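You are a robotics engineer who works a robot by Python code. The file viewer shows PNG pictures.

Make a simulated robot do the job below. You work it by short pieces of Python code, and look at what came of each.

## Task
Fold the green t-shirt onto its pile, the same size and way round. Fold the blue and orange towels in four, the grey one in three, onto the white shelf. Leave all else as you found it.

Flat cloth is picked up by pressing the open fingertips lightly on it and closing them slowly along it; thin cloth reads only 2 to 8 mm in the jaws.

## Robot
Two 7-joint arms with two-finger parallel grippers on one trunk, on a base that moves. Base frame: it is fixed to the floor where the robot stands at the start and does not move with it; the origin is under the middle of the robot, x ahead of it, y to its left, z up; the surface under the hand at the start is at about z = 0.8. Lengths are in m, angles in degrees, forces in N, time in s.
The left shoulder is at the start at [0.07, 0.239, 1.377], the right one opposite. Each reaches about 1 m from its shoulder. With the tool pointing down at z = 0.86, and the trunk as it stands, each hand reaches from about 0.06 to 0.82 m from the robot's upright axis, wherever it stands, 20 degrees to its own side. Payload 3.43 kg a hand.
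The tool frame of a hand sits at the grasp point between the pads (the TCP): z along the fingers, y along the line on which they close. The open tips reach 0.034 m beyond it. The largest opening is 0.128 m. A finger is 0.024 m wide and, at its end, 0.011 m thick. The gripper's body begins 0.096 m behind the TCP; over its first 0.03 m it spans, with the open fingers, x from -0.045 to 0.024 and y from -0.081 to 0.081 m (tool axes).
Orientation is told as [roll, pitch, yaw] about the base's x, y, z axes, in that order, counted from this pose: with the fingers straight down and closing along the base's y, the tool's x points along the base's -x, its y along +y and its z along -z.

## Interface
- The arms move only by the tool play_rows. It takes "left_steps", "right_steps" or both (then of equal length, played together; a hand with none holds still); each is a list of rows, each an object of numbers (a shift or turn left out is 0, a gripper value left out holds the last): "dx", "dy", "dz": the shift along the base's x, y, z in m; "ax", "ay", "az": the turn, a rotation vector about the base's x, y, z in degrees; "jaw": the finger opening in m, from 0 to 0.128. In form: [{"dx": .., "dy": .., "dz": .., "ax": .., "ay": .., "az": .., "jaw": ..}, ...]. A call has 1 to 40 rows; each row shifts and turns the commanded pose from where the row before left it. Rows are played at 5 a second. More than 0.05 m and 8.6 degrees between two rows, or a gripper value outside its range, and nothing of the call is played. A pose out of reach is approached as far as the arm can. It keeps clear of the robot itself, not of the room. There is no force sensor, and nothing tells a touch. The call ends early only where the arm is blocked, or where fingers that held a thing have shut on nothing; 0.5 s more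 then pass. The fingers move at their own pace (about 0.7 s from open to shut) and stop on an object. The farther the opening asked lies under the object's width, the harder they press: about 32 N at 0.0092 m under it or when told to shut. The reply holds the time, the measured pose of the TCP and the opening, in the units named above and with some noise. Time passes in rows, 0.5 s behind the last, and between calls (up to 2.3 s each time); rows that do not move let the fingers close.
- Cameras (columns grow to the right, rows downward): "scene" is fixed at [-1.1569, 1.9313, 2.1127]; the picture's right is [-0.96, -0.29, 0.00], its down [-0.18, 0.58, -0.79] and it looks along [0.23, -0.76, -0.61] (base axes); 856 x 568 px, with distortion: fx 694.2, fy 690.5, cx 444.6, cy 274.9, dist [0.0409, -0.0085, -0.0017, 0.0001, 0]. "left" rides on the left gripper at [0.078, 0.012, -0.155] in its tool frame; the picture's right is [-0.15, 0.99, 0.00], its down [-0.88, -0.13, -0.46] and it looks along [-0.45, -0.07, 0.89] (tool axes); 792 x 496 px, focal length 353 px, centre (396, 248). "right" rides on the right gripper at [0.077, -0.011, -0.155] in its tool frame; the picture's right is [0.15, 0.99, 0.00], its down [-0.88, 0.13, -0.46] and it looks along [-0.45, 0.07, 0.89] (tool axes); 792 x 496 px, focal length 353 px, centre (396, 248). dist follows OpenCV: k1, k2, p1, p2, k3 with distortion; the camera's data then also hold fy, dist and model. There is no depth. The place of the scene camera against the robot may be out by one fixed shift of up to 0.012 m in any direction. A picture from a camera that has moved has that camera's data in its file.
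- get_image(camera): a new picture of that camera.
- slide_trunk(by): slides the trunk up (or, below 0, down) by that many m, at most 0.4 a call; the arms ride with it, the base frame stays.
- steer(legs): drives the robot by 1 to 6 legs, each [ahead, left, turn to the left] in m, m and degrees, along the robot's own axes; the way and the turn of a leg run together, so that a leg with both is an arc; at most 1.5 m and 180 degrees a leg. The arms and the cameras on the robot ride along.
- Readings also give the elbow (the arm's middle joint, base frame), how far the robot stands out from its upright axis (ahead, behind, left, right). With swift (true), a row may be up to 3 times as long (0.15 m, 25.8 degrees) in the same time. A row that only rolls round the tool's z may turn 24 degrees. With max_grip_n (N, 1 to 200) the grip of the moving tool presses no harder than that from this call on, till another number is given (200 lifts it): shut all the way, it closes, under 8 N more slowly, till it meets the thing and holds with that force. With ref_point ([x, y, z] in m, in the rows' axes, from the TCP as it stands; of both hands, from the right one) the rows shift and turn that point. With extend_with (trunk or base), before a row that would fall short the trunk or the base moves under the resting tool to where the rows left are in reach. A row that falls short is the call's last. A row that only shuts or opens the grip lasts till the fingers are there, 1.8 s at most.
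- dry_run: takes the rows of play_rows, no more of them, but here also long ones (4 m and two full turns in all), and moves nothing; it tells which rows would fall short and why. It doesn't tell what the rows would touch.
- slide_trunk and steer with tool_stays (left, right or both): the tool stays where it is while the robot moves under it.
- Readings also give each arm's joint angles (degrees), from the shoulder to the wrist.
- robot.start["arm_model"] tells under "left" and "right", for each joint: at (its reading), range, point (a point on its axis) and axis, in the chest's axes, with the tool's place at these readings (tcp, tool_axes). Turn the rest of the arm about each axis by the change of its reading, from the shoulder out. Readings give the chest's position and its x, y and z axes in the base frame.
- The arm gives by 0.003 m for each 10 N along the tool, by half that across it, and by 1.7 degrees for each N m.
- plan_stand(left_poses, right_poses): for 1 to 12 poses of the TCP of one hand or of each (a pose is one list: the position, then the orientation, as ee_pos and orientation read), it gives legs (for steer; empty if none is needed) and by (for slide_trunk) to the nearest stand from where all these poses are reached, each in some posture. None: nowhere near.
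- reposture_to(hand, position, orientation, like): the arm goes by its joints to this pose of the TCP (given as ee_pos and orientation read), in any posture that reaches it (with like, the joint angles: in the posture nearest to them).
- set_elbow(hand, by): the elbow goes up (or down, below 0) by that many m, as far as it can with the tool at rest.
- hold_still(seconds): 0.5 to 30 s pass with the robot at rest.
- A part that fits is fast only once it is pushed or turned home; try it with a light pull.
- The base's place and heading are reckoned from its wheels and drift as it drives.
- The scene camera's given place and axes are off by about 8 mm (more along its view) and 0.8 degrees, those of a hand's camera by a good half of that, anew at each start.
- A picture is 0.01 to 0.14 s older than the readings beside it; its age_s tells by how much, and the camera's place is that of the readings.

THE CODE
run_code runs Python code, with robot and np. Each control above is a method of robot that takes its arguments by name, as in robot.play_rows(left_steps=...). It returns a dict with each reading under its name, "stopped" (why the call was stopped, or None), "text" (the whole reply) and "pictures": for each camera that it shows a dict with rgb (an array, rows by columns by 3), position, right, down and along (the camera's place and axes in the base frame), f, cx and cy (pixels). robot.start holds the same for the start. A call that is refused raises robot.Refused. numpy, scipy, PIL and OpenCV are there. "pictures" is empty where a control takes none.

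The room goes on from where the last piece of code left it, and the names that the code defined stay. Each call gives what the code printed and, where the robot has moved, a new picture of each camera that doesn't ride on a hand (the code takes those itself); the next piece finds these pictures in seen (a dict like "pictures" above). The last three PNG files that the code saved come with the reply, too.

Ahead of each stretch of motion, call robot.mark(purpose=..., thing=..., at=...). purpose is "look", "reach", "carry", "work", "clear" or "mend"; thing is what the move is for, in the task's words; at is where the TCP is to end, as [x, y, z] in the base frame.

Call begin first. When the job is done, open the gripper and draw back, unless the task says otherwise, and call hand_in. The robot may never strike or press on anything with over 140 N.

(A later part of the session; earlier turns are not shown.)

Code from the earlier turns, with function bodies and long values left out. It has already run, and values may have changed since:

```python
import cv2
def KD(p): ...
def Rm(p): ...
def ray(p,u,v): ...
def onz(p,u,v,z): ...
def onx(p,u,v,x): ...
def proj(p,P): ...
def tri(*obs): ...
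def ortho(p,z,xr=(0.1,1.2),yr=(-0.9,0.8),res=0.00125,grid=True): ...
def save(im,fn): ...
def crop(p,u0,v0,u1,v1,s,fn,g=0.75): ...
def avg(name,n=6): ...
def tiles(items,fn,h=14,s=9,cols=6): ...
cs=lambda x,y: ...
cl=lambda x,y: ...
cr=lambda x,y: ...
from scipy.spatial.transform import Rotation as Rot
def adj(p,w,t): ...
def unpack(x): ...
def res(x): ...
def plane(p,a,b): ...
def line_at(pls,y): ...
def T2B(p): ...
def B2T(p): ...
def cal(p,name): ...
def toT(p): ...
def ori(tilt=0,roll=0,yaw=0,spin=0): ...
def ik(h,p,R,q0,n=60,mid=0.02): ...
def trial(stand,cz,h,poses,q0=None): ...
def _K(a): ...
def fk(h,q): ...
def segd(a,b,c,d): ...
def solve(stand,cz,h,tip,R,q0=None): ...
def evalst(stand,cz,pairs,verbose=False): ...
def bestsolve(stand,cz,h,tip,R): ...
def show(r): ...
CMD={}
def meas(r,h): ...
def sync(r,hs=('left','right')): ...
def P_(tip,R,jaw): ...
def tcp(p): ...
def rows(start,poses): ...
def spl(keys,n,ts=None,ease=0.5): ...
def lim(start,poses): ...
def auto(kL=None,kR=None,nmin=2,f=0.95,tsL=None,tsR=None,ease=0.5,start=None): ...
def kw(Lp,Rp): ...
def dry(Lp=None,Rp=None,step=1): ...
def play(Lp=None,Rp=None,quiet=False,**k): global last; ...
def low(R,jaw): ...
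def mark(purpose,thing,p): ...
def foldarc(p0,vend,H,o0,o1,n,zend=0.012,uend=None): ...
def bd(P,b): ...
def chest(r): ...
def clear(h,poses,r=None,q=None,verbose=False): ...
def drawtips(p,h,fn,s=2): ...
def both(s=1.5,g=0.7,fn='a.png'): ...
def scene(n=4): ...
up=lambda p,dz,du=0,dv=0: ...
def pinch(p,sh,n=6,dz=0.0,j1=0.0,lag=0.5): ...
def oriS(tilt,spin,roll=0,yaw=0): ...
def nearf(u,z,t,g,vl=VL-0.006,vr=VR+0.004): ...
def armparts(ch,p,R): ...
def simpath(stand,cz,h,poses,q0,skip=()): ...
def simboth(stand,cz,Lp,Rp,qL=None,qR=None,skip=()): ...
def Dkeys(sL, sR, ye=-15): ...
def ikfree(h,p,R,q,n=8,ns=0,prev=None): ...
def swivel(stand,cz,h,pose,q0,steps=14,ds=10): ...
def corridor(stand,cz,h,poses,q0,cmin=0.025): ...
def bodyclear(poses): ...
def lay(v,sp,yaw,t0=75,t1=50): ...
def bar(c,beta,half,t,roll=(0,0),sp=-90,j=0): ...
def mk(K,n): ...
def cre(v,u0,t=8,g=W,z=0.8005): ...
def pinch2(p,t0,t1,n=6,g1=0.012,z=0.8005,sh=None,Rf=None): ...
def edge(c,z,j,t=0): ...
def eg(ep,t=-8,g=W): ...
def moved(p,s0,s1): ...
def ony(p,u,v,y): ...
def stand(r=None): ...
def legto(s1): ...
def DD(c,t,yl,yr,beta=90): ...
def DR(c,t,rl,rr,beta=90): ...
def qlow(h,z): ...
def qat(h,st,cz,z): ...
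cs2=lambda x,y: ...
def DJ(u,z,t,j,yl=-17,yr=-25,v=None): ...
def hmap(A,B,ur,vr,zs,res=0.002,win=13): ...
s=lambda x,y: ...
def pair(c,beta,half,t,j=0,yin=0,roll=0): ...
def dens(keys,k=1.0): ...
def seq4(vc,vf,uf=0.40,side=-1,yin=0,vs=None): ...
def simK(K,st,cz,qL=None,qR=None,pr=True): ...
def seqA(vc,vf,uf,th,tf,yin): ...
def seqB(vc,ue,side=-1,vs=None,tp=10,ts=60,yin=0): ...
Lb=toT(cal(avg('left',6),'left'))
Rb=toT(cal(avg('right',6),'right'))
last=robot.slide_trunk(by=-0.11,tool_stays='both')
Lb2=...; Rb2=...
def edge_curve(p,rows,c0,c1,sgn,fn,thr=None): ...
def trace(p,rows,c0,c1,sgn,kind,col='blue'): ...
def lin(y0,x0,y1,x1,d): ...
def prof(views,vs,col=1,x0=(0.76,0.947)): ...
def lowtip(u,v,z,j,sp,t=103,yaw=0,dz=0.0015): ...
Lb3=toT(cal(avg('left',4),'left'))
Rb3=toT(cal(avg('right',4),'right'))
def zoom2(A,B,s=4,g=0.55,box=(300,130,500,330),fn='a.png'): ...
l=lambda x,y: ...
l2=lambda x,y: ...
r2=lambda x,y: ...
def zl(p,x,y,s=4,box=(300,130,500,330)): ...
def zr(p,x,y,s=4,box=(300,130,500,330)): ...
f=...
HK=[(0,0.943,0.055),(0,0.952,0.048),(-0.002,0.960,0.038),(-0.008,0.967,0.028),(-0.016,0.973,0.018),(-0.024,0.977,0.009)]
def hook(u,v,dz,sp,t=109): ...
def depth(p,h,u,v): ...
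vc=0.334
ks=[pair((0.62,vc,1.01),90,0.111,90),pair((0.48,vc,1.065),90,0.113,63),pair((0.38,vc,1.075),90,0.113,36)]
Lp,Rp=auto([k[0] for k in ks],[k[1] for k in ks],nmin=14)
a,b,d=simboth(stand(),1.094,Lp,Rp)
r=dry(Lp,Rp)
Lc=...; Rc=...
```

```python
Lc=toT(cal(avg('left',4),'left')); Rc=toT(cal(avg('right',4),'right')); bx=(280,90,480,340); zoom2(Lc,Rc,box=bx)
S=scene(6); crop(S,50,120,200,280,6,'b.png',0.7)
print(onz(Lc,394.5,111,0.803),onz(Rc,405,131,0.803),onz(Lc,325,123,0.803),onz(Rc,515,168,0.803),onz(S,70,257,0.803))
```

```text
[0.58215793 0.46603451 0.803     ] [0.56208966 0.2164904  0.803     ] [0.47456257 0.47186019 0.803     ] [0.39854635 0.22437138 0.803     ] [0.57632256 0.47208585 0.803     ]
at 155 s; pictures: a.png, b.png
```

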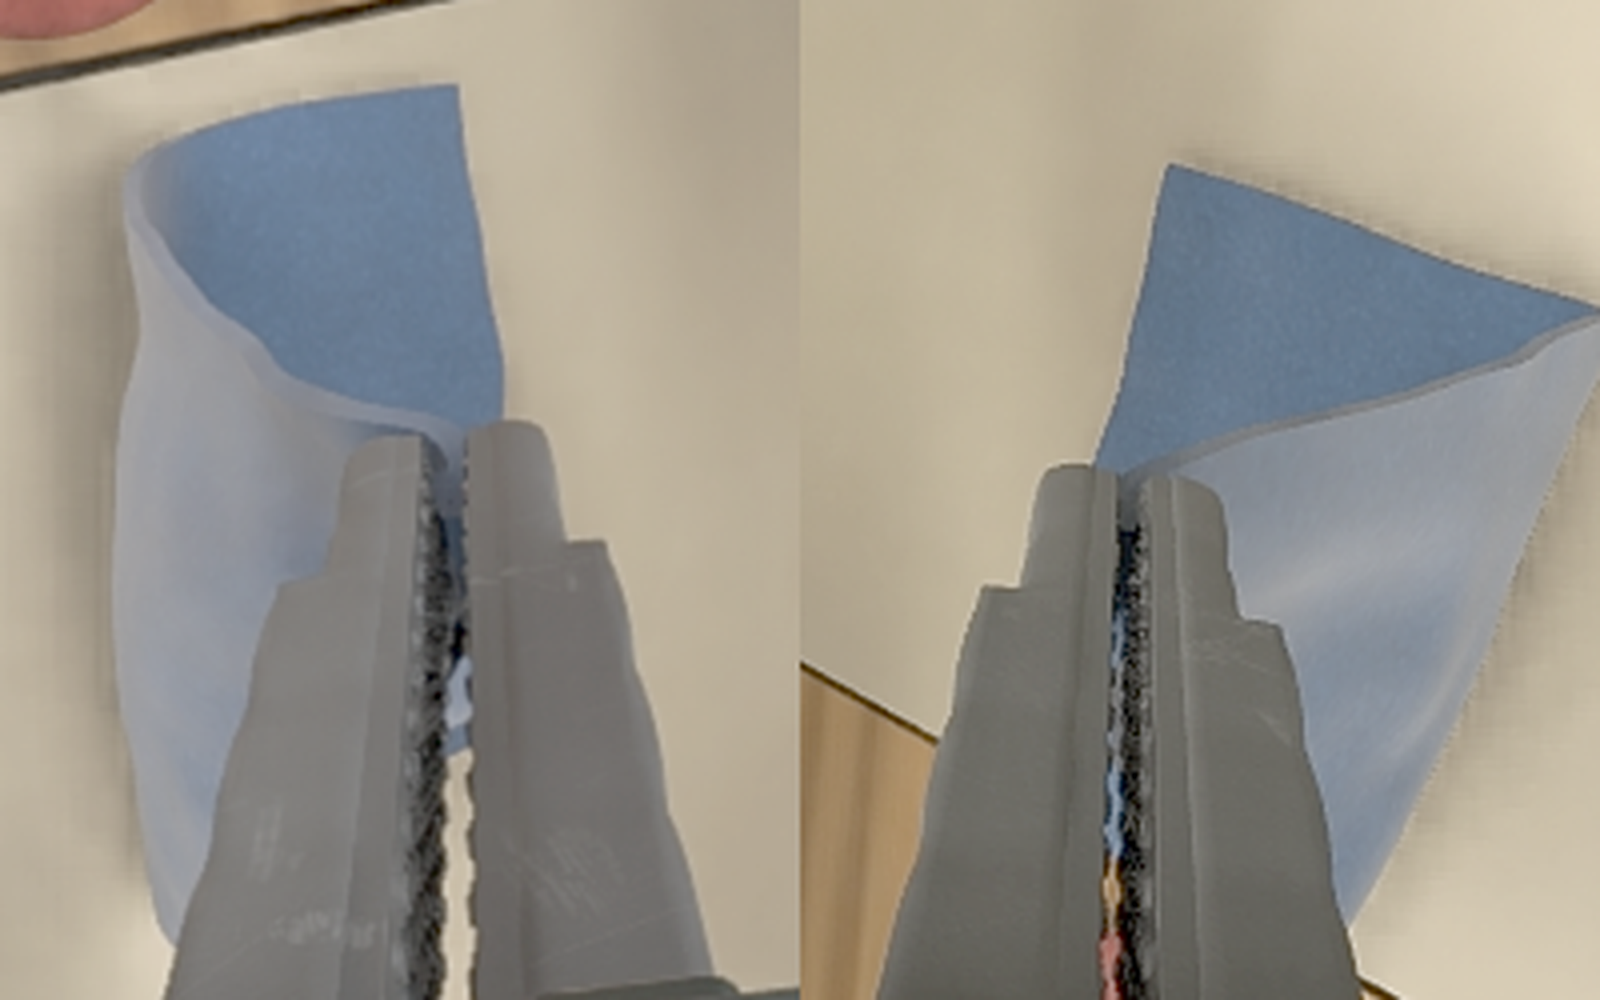

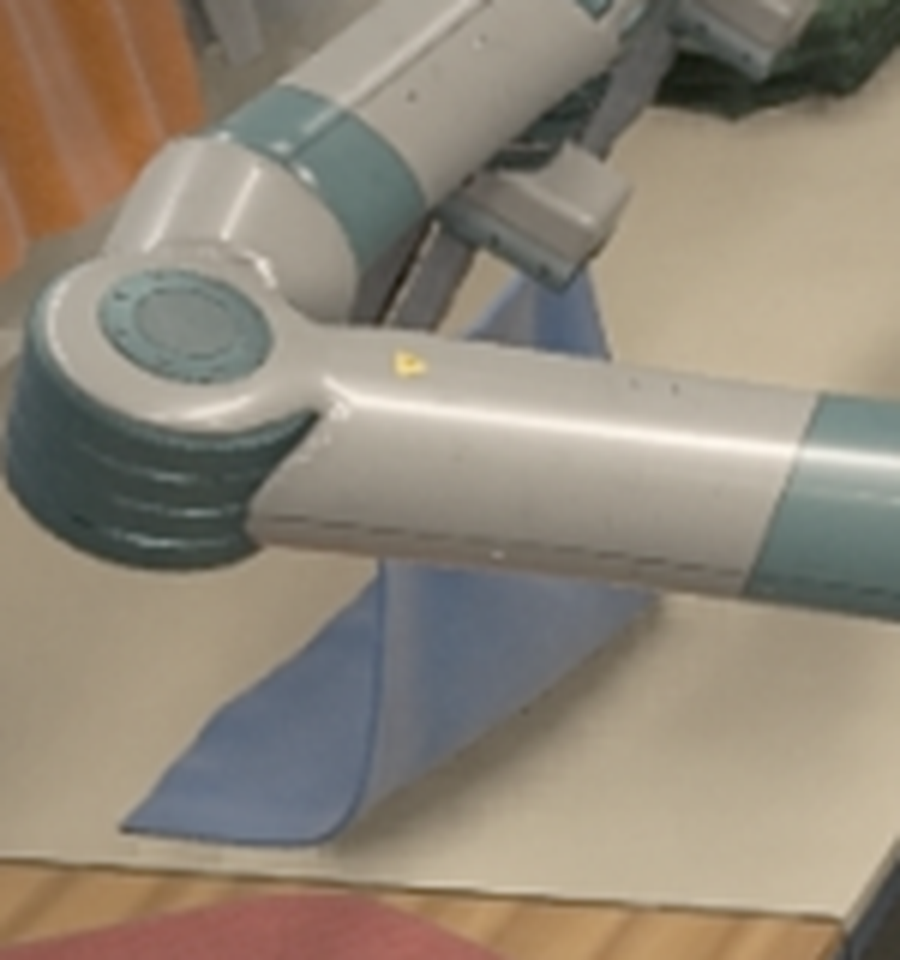

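```python
def pairo(c,beta,half,t,off=(0,0),j=0,**k):
    f=np.array([np.cos(np.radians(beta-90)),np.sin(np.radians(beta-90)),0])
    return [P_(p[0]+f*o,p[1],p[2]) for p,o in zip(pair(c,beta,half,t,j,**k),off)]
be=85.4
ks=[pairo((0.375,0.35,1.00),87,0.114,22,(-0.003,0.003)),pairo((0.435,0.351,0.915),be,0.115,13,(-0.005,0.005)),pairo((0.495,0.347,0.862),be,0.115,8,(-0.005,0.005))]
kend=pairo((0.544,0.343,0.82),be,0.115,5,(-0.005,0.005))
Lp,Rp=auto([k[0] for k in ks],[k[1] for k in ks],nmin=9,ease=0.3)
a,b,d=simboth(stand(),1.094,Lp+spl([Lp[-1],kend[0]],3),Rp+spl([Rp[-1],kend[1]],3)); print(len(Lp),a[:2],b[:2],d,a[2][-1][1],b[2][-1][1]); 
a,b,d=simboth(stand(),1.094,Lp,Rp); print(a[:2],b[:2])
r=dry(Lp,Rp)
if 'every row' in r['text'] and a[1][0]>0.03:
    mark('work','blue towel',kend[0]); play(Lp,Rp)
    Lc,Rc=both()
```

```text
9 ((16, 4, 0), (0.04, 'fore', 'blue', 10)) ((17, 4, 0), (0.109, 'fore', 'white', 11)) 0.227 [0.29908312 0.71146021 1.10264102] [ 0.31182716 -0.03923157  1.10223371]
((16, 4, 0), (0.05, 'fore', 'blue', 8)) ((17, 4, 0), (0.145, 'fore', 'white', 8))
every row is in reach
stopped None t 157.1
left tipT [0.4992 0.4617 0.8613] ori [8.2, 0.1, -83.6] gap 0.0048 q [95.2, 30.5, -91.8, 96.0, 87.1, -86.3, -29.3] elb [0.29 0.76 1.13]
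right tipT [0.49   0.2319 0.8611] ori [-7.8, 0.0, 96.5] gap 0.0028 q [93.4, 26.0, -89.1, 95.7, 85.6, -89.9, -15.5] elb [ 0.3  -0.07  1.12]
baseT [-0.166  0.323] 0.5 chest z 1.0929
 err left [ 0.  -0.3 -0.7] [ 0.1 -0.2 -0.1]
 err right [-0.8 -0.  -0.9] [0.  0.2 0. ]
at 157 s; pictures: scene, a.png
```

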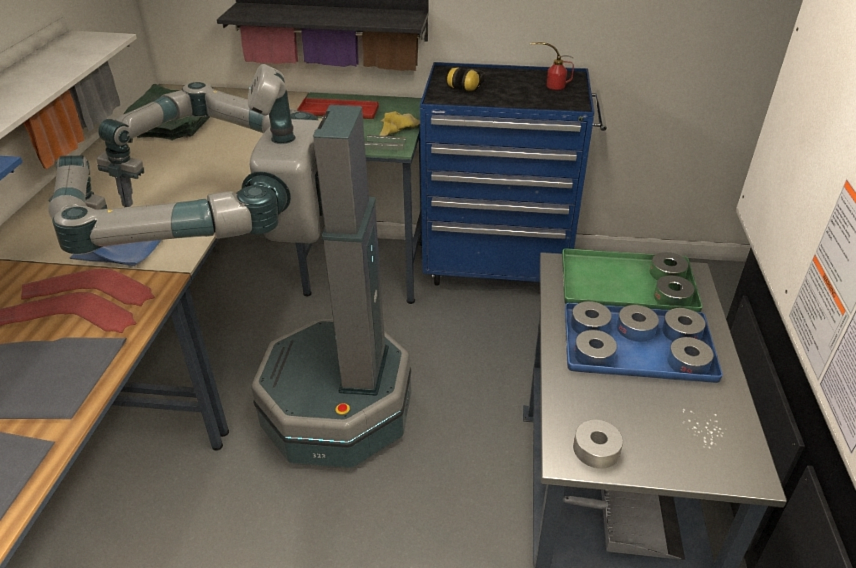

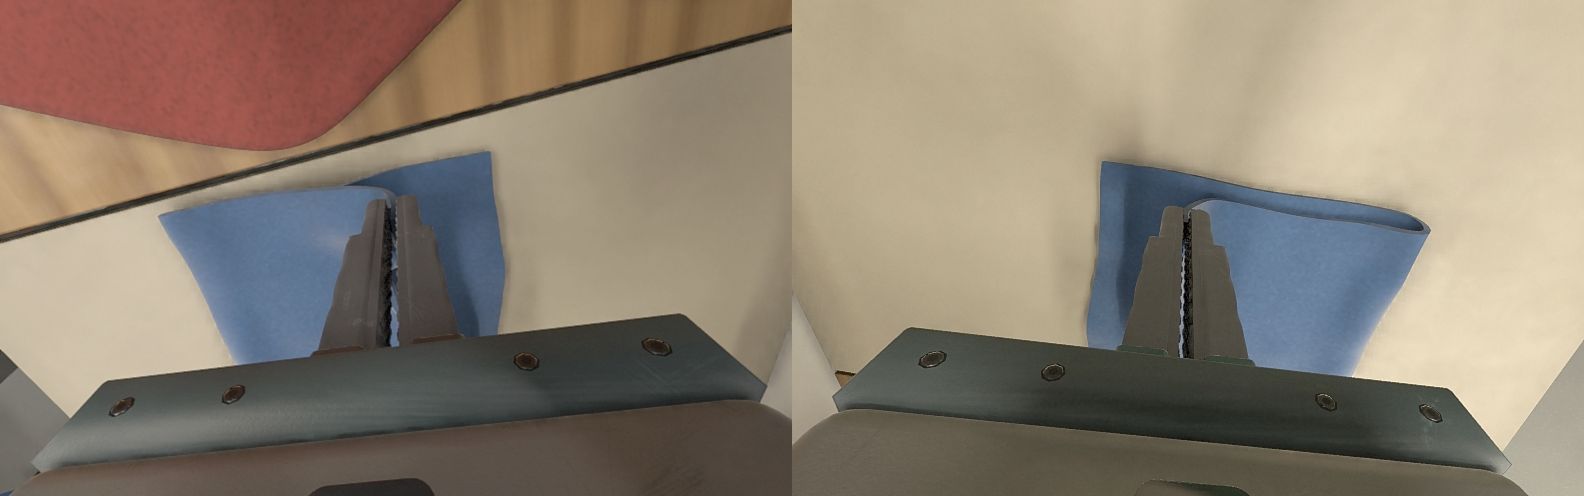

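```python
Lc=toT(cal(avg('left',4),'left')); Rc=toT(cal(avg('right',4),'right'))
crop(Lc,140,130,530,300,4,'a.png',0.6); crop(Rc,280,130,670,300,4,'b.png',0.6)
print('L far',onz(Lc,490,152,0.803),'fold',onz(Lc,159,214,0.81),'R far',onz(Rc,310,161,0.803),'fold',onz(Rc,638,231,0.81))
for x,y in((345,186),(420,163)): print(onz(Lc,x,y,0.803))
for x,y in((380,172),(480,192),(560,203),(610,212)): print(onz(Rc,x,y,0.803))
```

```text
L far [0.58121071 0.46557204 0.803     ] fold [0.35187421 0.48581487 0.81      ] R far [0.56219352 0.21445215 0.803     ] fold [0.33192683 0.23634583 0.81      ]
[0.47409733 0.46934919 0.803     ]
[0.52978034 0.47119735 0.803     ]
[0.51073297 0.21698046 0.803     ]
[0.43906087 0.22351987 0.803     ]
[0.38409854 0.22508115 0.803     ]
[0.35019647 0.22751669 0.803     ]
at 157 s; pictures: a.png, b.png
```

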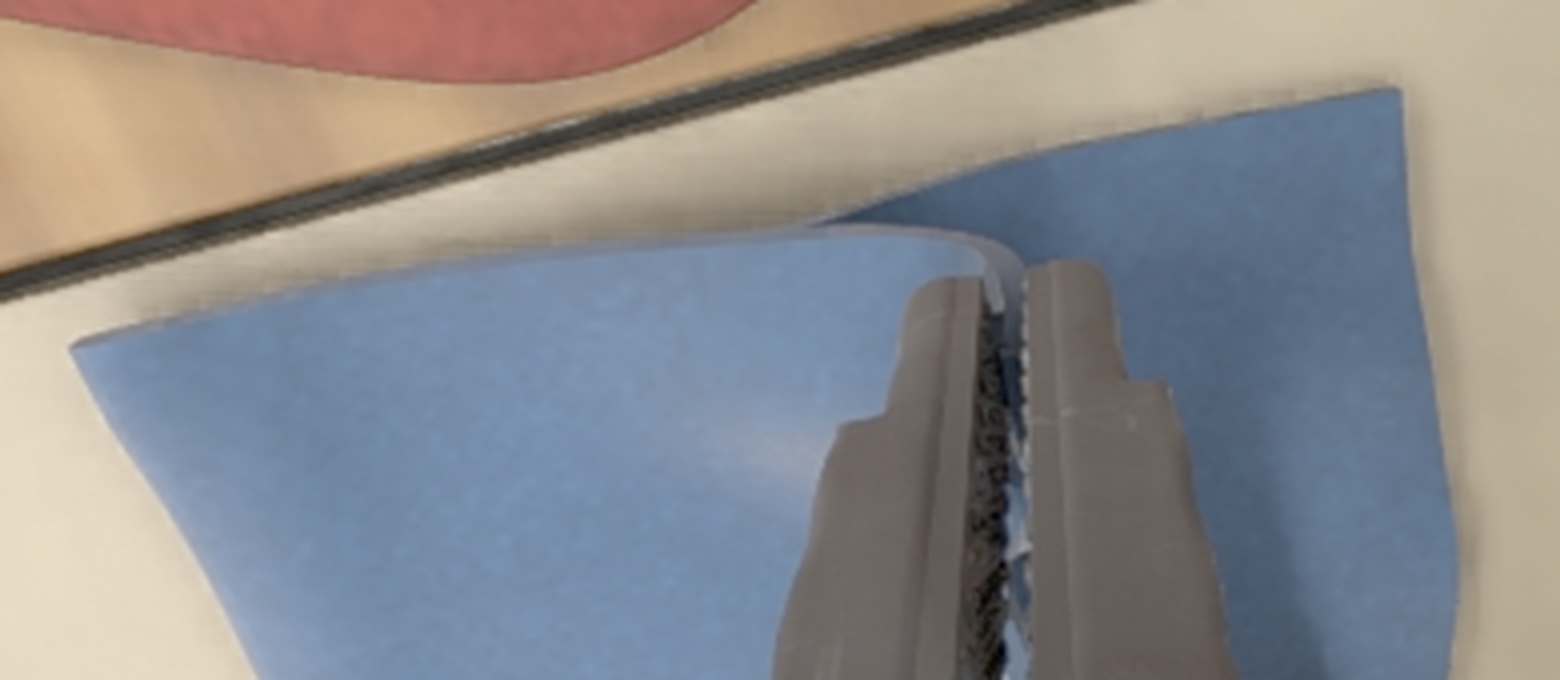

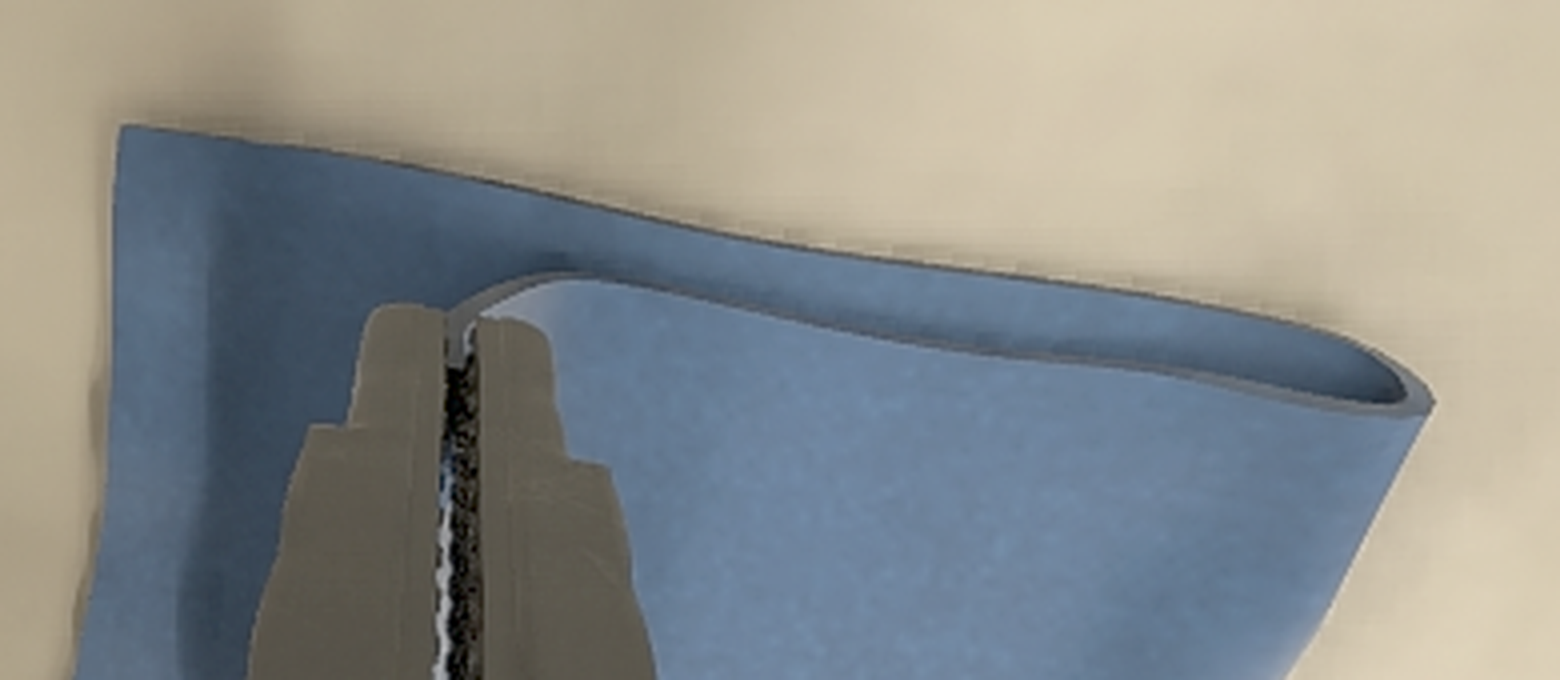

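```python
Rz=lambda a:Rot.from_euler('z',a,degrees=True).as_matrix()
oL=lambda t,y=-4.6:Rz(y)@ori(t,0,0,-90); oR=lambda t,y=-4.6:Rz(y)@ori(t,0,0,90)
kL=[P_((0.535,0.459,0.842),oL(4),0),P_((0.551,0.458,0.822),oL(2),0)]
kR=[P_((0.525,0.228,0.842),oR(4),0),P_((0.539,0.2265,0.822),oR(2),0)]
Lp,Rp=auto(kL,kR,nmin=4,ease=0.4)
for du,dz,j in((0.004,0,0.022),(0.010,0.002,0.045),(0.012,0.02,0.055),(0.010,0.05,0.055)):
    Lp.append(P_(kL[-1][0]+[du,0,dz],oL(2+dz*120),j)); Rp.append(P_(kR[-1][0]+[du,0,dz],oR(2+dz*120),j))
a,b,d=simboth(stand(),1.094,Lp,Rp); print(len(Lp),a[:2],b[:2],d,a[2][-1][1],b[2][-1][1])
r=dry(Lp,Rp)
```

```text
8 ((27, 6, 2), (0.013, 'fore', 'blue', 7)) ((25, 6, 7), (0.085, 'fore', 'white', 6)) 0.231 [0.29799222 0.71236163 1.12063776] [ 0.31041828 -0.04166876  1.1192793 ]
every row is in reach
at 157 s; pictures: scene
```

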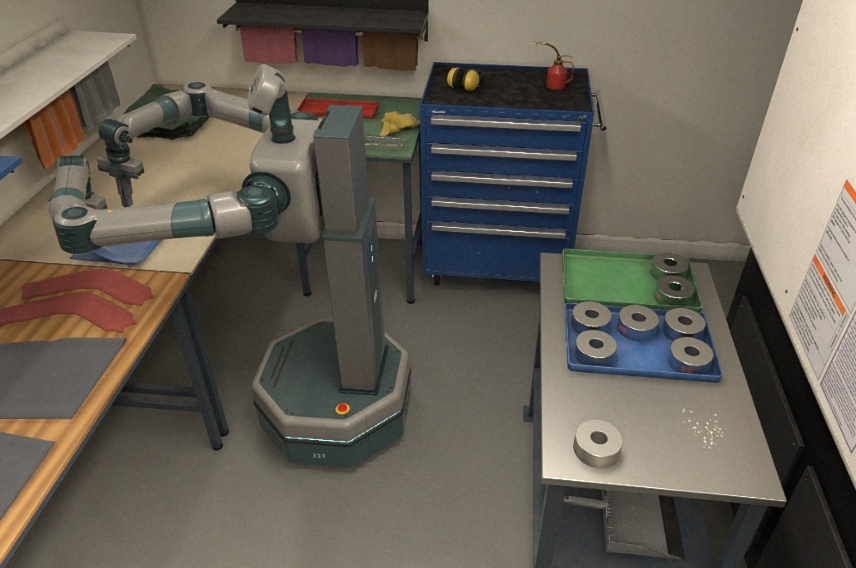

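```python
oL=lambda t,ro=0,y=-4.6:Rz(y)@ori(t,ro,0,-90)
kL=[P_((0.535,0.459,0.842),oL(5,2),0),P_((0.551,0.458,0.822),oL(3,4),0)]
Lp,Rp=auto(kL,kR,nmin=4,ease=0.4)
for du,dz,j in((0.004,0,0.022),(0.010,0.002,0.045),(0.012,0.02,0.055),(0.010,0.05,0.055)):
    Lp.append(P_(kL[-1][0]+[du,0,dz],oL(3+dz*180,4+dz*60),j)); Rp.append(P_(kR[-1][0]+[du,0,dz],oR(2+dz*120),j))
a,b,d=simboth(stand(),1.094,Lp,Rp); print(len(Lp),a[:2],b[:2],d,a[2][-1][1],b[2][-1][1])
if a[1][0]>0.028:
    mark('work','blue towel',kL[-1]); play(Lp[:4],Rp[:4],quiet=True)
    A0=both(fn='b.png')
    mark('clear','blue towel',Lp[-1]); play(Lp[4:],Rp[4:]); Lc,Rc=both()
```

```text
8 ((26, 6, 3), (0.037, 'fore', 'blue', 6)) ((25, 6, 7), (0.085, 'fore', 'white', 6)) 0.201 [0.30089805 0.70200766 1.13106626] [ 0.31041828 -0.04166876  1.1192793 ]
stopped None t 160.5
left tipT [0.5611 0.4576 0.8716] ori [12.3, 6.9, -83.3] gap 0.0552 q [97.4, 23.6, -95.4, 85.1, 82.8, -86.9, -33.8] elb [0.3  0.71 1.14]
right tipT [0.5486 0.2265 0.8712] ori [-7.9, 0.1, 96.6] gap 0.0552 q [93.4, 22.5, -88.1, 82.5, 85.3, -90.2, -25.4] elb [ 0.31 -0.05  1.12]
baseT [-0.166  0.323] 0.5 chest z 1.0943
 err left [ 0.1 -0.4 -0.4] [-0.1 -0.3  0.2]
 err right [-0.4 -0.  -0.8] [-0.1  0.1  0.1]
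at 161 s; pictures: scene, b.png, a.png
```

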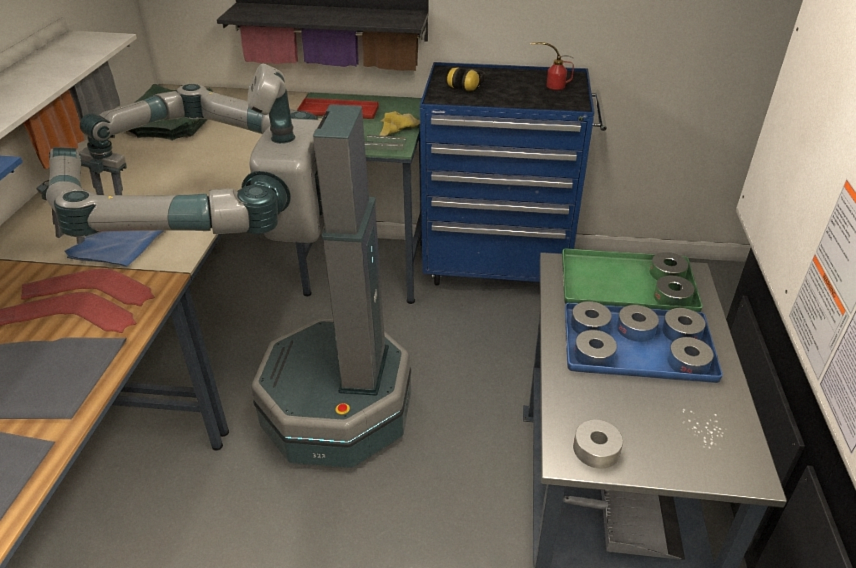

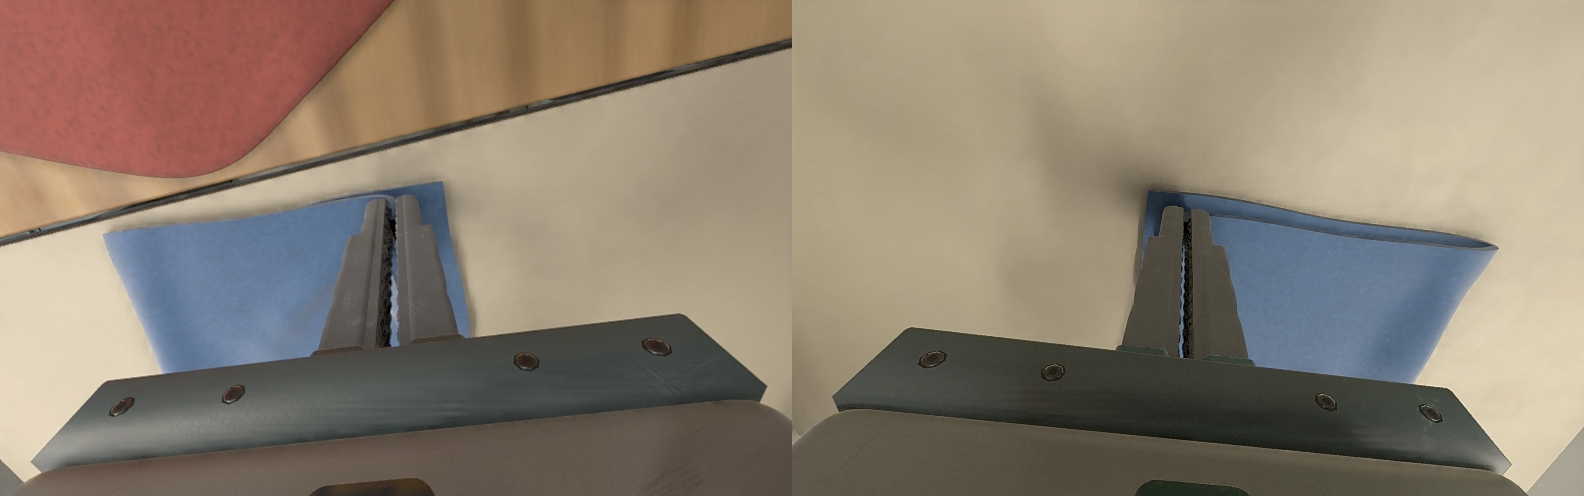

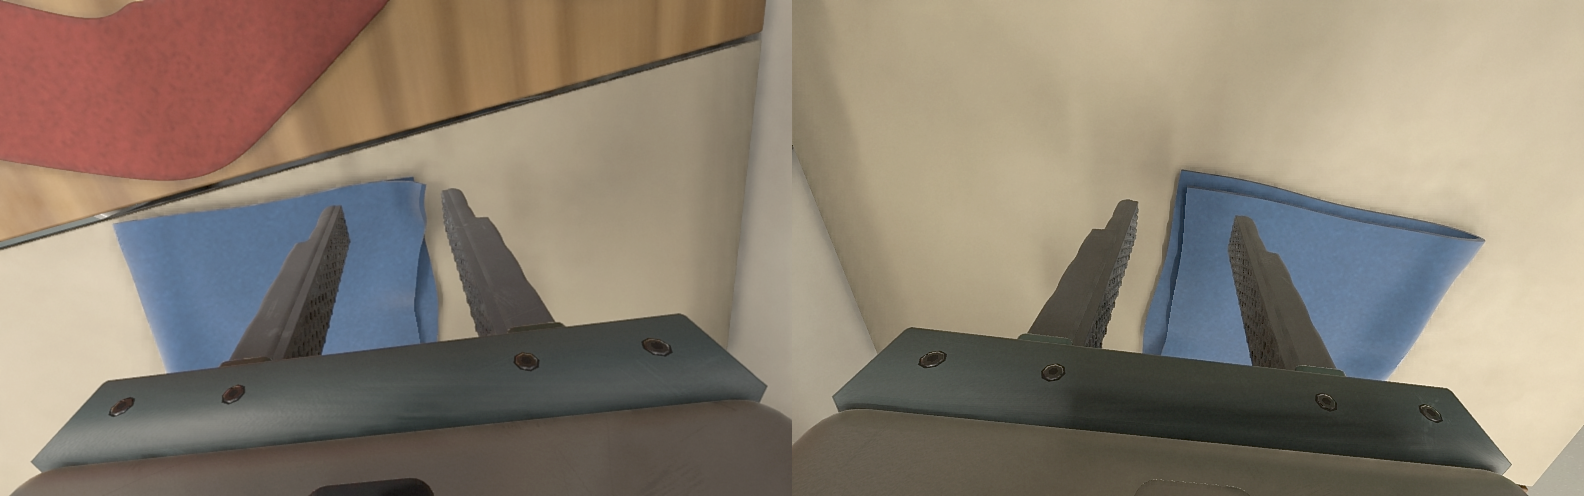

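```python
Lc=toT(cal(avg('left',4),'left')); Rc=toT(cal(avg('right',4),'right'))
save(np.hstack([ortho(Lc,0.806,(0.32,0.62),(0.18,0.52),0.0005),ortho(Rc,0.806,(0.32,0.62),(0.18,0.52),0.0005)]),'a.png')
print('R low',onz(Rc,389,170,0.803),'R top',onz(Rc,395,187,0.808),'fold',onz(Rc,692,240,0.81))
print('L low',onz(Lc,414,177,0.803),'L top',onz(Lc,426,184,0.81),'fold',onz(Lc,114,224,0.81))
for x,y in((450,179),(520,196),(580,213),(640,227)): print(onz(Rc,x,y,0.803))
```

```text
R low [0.56395919 0.21195334 0.803     ] R top [0.55797358 0.22280216 0.808     ] fold [0.34702756 0.23634601 0.81      ]
L low [0.59207364 0.46218108 0.803     ] L top [0.59828668 0.45591809 0.81      ] fold [0.38837054 0.48924396 0.81      ]
[0.51869026 0.21373982 0.803     ]
[0.46701082 0.2206146  0.803     ]
[0.42267941 0.22824459 0.803     ]
[0.37935907 0.23359195 0.803     ]
at 161 s; pictures: a.png
```

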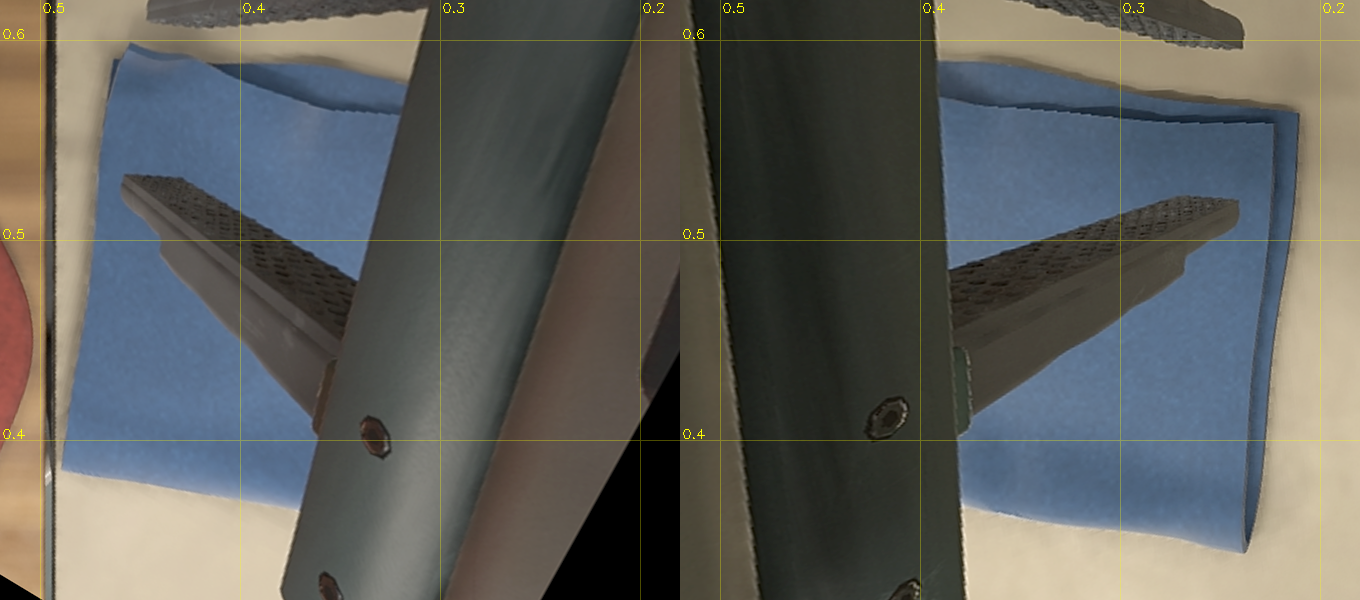

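```python
def edgepose(e,yaw,sp,t,W=0.062,off=0.007,z=0.7995,dz=0):
    "e: point on the cloth's edge; yaw: direction into the cloth; outer finger off the edge and lowest"
    R=Rz(yaw)@ori(t,0,0,sp); f=np.array([np.cos(np.radians(yaw)),np.sin(np.radians(yaw)),0])
    c=np.array([e[0],e[1],0])+f*(W/2-off); c[2]=z+low(R,W)+dz
    return P_(c,R,W)
yw=83.7
gL=edgepose((0.374,0.2335),yw,-90,4,dz=0.04); gR=edgepose((0.541,0.2125),yw,90,4,dz=0.04)
mL=P_((0.475,0.375,0.885),Rz(40)@ori(7,2,0,-90),0.06); mR=P_((0.555,0.225,0.875),Rz(40)@ori(5,0,0,90),0.06)
Lp,Rp=auto([mL,gL],[mR,gR],tsL=[0,1,2],tsR=[0,1,2],ease=0.3)
a,b,d=simboth(stand(),1.094,Lp,Rp); print(len(Lp),a[:2],b[:2],d,a[2][-1][1],b[2][-1][1]); r=dry(Lp,Rp)
if 'every row' in r['text'] and min(a[1][0],b[1][0])>0.025:
    mark('reach','blue towel',up(gL,-0.04)); play(Lp,Rp); Lc,Rc=both()
```

```text
13 ((20, 6, 6), (0.044, 'fore', 'blue', 0)) ((25, 6, 12), (0.06, 'fore', 'white', 7)) 0.138 [0.32446867 0.57280852 1.12633205] [ 0.31404227 -0.0317876   1.09211596]
every row is in reach
stopped None t 164.4
left tipT [0.3763 0.2569 0.8424] ori [4.1, -0.1, 5.0] gap 0.0612 q [95.0, 5.3, -93.0, 94.7, 93.8, -91.1, 82.8] elb [0.33 0.57 1.13]
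right tipT [0.5438 0.2367 0.8415] ori [-4.2, 0.0, -175.1] gap 0.0612 q [90.1, 21.3, -86.8, 75.8, 91.0, -89.4, -119.0] elb [ 0.32 -0.04  1.1 ]
baseT [-0.166  0.323] 0.5 chest z 1.0933
 err left [-0.3 -0.5 -0. ] [ 0.1 -0.1  0.2]
 err right [ 0.2  0.4 -0.9] [ 0.2 -0.   0.1]
at 164 s; pictures: scene, a.png
```

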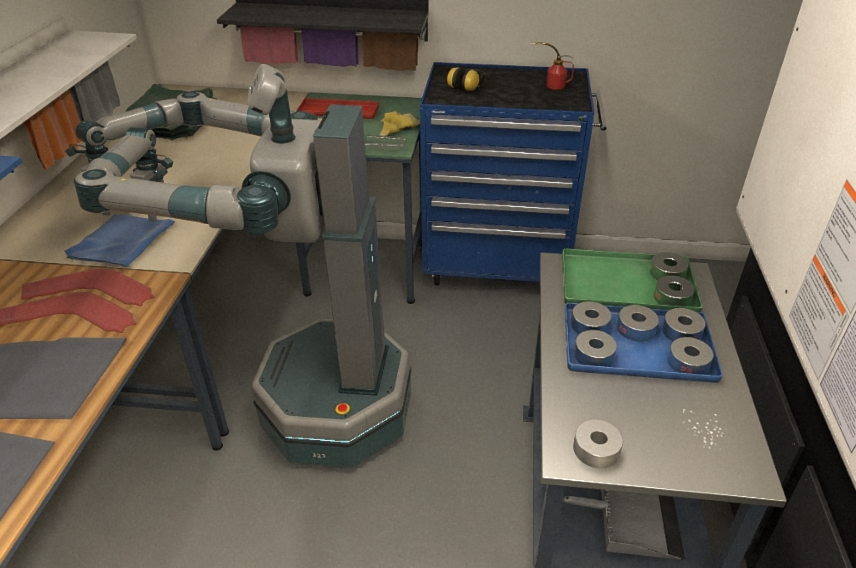

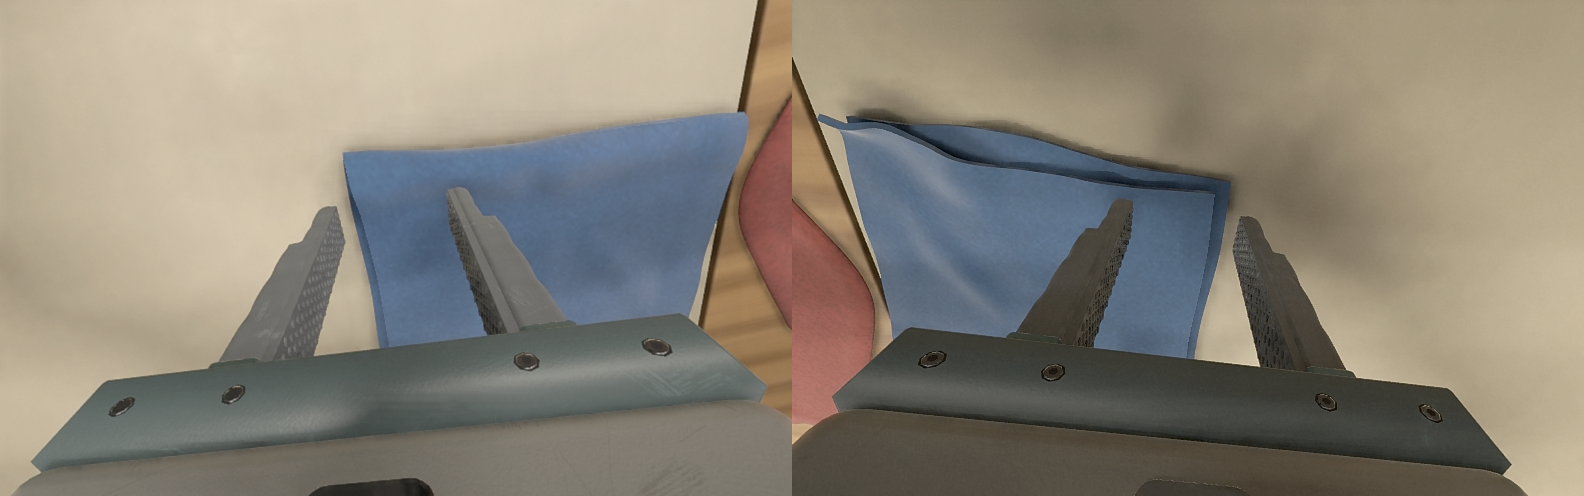

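```python
Lc2=toT(cal(avg('left',4),'left')); Rc2=toT(cal(avg('right',4),'right'))
def landing(p,pose,box,s=4):
    tip,R,j=pose; x0,y0,x1,y1=box
    im=cv2.resize(p['rgb'][y0:y1,x0:x1],None,fx=s,fy=s,interpolation=cv2.INTER_CUBIC); im=(255*(im/255.)**0.6).astype(np.uint8)
    for sy in(-1,1):
        c=np.array([tip+R@[x,sy*(j/2+y),0] for x,y in((-.012,0),(.012,0),(.012,.011),(-.012,.011))])
        cv2.polylines(im,[((proj(p,c)-[x0,y0]+.5)*s-.5).astype(np.int32)],True,(255,255,0),1)
    return im
save(np.hstack([landing(Lc2,up(gL,-0.04),(300,130,500,330)),landing(Rc2,up(gR,-0.04),(292,130,492,330))]),'a.png')
crop(Rc2,10,90,330,290,4,'b.png',0.6)
print(tri((Rc2,438,181),(Rc,389,170)),tri((Rc2,422,194),(Rc,395,187)),tri((Lc2,344,153),(Rc,692,240)),tri((Rc2,27,117),(Lc,426,184)),tri((Rc2,55,116),(Lc,414,177)),tri((Lc2,745,113),(Lc,114,224)))
```

```text
(array([0.6235, 0.2265, 1.0307]), [0.0, 0.0]) (array([0.6235, 0.2265, 1.0307]), [0.0, 0.0]) (array([0.4459, 0.1512, 0.8086]), [0.1323, 0.1323]) (array([0.4882, 0.3352, 0.8474]), [0.1308, 0.1308]) (array([0.4846, 0.3291, 0.8447]), [0.1329, 0.1329]) (array([0.3013, 0.2632, 1.0317]), [0.0, 0.0])
at 164 s; pictures: a.png, b.png
```

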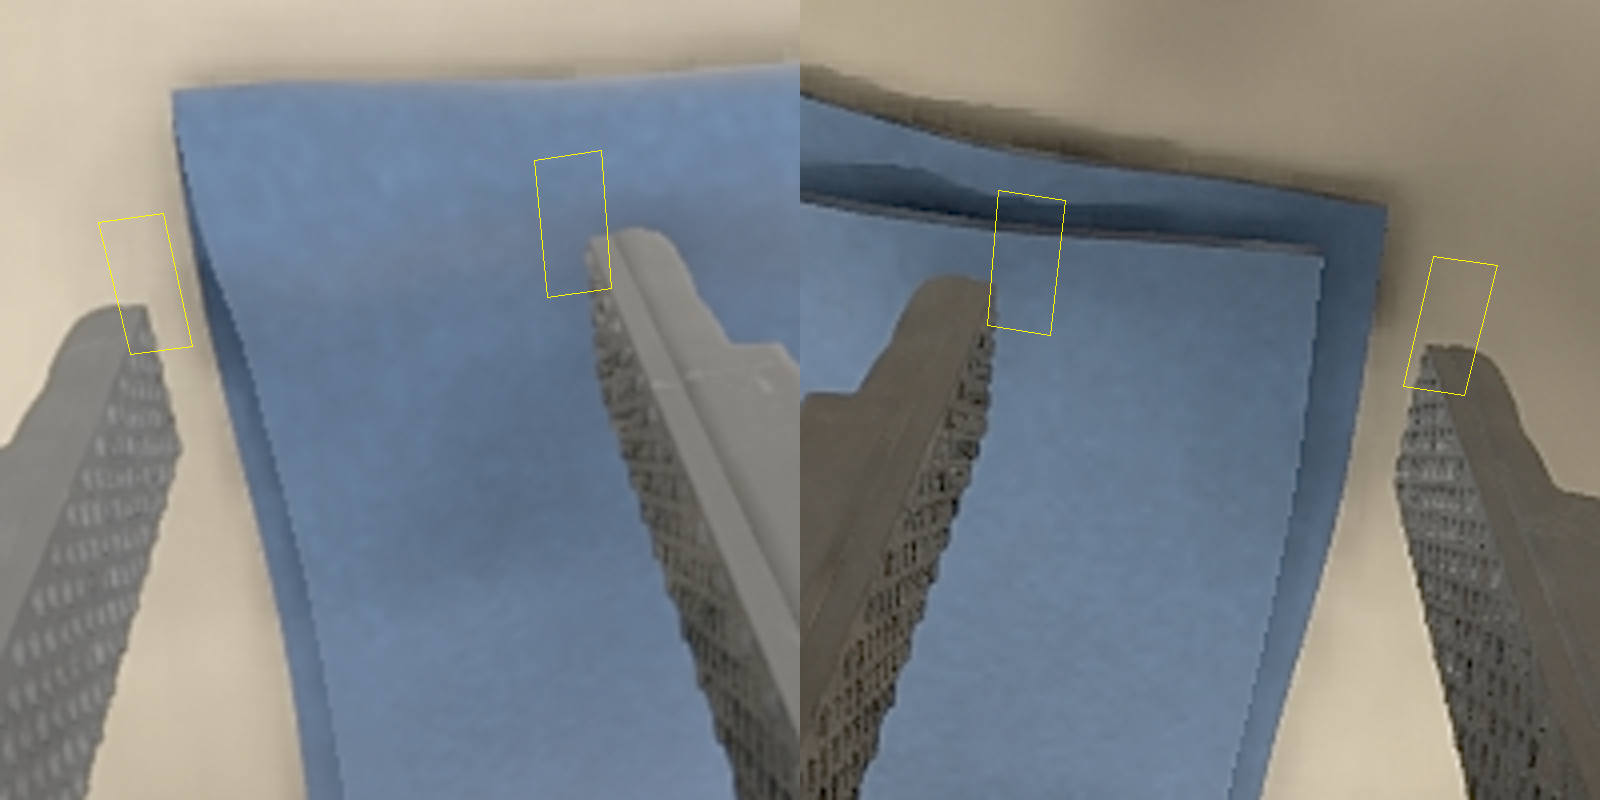

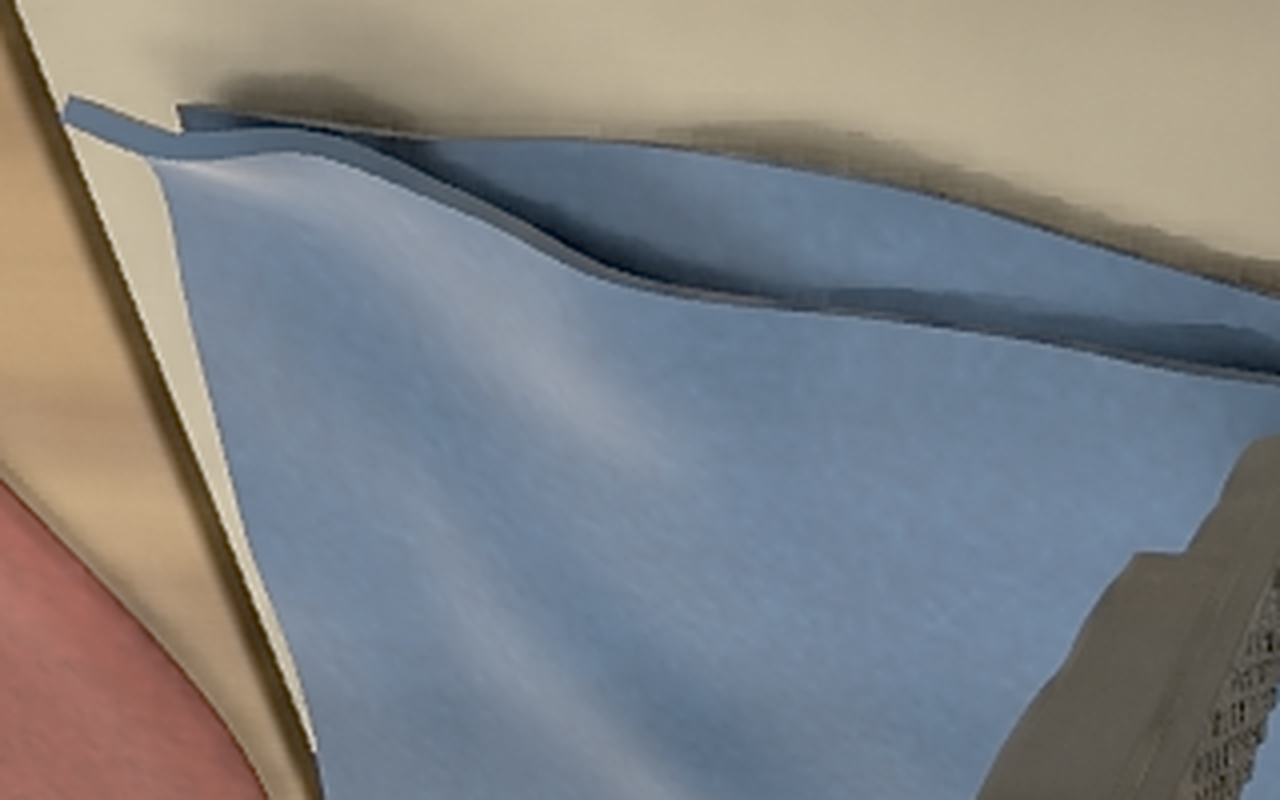

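```python
fy=np.array([np.cos(np.radians(yw)),np.sin(np.radians(yw)),0])
gL=edgepose((0.373,0.2325),yw,-90,4); gR=edgepose((0.534,0.2135),yw,90,4)
Lp,Rp=auto([gL],[gR],nmin=3)
Lp+=pinch2(gL,4,9,n=6,g1=0.018,z=0.7995,sh=fy,Rf=lambda t:Rz(yw)@ori(t,0,0,-90)); Rp+=pinch2(gR,4,9,n=6,g1=0.018,z=0.7995,sh=fy,Rf=lambda t:Rz(yw)@ori(t,0,0,90))
r=dry(Lp,Rp)
if 'every row' in r['text']:
    mark('reach','blue towel',Lp[-1]); play(Lp[:3],Rp[:3]); A1=both(fn='b.png')
    play(Lp[3:],Rp[3:]); Lc,Rc=both(); zoom2(Lc,Rc,fn='c.png')
```

```text
every row is in reach
stopped None t 165.6
left tipT [0.3759 0.2553 0.8041] ori [4.4, -0.2, 4.9] gap 0.0612 q [91.8, 4.8, -95.1, 94.4, 90.4, -89.2, 83.1] elb [0.33 0.57 1.1 ]
right tipT [0.5369 0.2381 0.8041] ori [-4.5, 0.3, -175.2] gap 0.061 q [87.5, 22.0, -88.4, 77.7, 89.2, -85.9, -117.8] elb [ 0.31 -0.04  1.08]
baseT [-0.166  0.323] 0.5 chest z 1.0941
 err left [ 0.2 -1.   1.7] [ 0.4 -0.2  0.1]
 err right [0.3 0.7 1.7] [ 0.5 -0.4  0. ]
stopped None t 168.4
left tipT [0.3777 0.2774 0.8054] ori [9.1, -0.1, 4.7] gap 0.0086 q [93.2, 4.6, -97.2, 94.2, 91.2, -91.8, 82.6] elb [0.33 0.57 1.11]
right tipT [0.5376 0.2617 0.8077] ori [-9.5, -0.1, -175.3] gap 0.0086 q [86.1, 22.0, -86.0, 77.5, 90.3, -83.2, -118.1] elb [ 0.31 -0.04  1.07]
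baseT [-0.167  0.323] 0.5 chest z 1.0943
 err left [-0.4 -0.8  2.8] [ 0.1 -0.1 -0.1]
 err right [-1.4  2.5  5. ] [ 0.5  0.  -0.1]
at 168 s; pictures: scene, b.png, a.png, c.png
```

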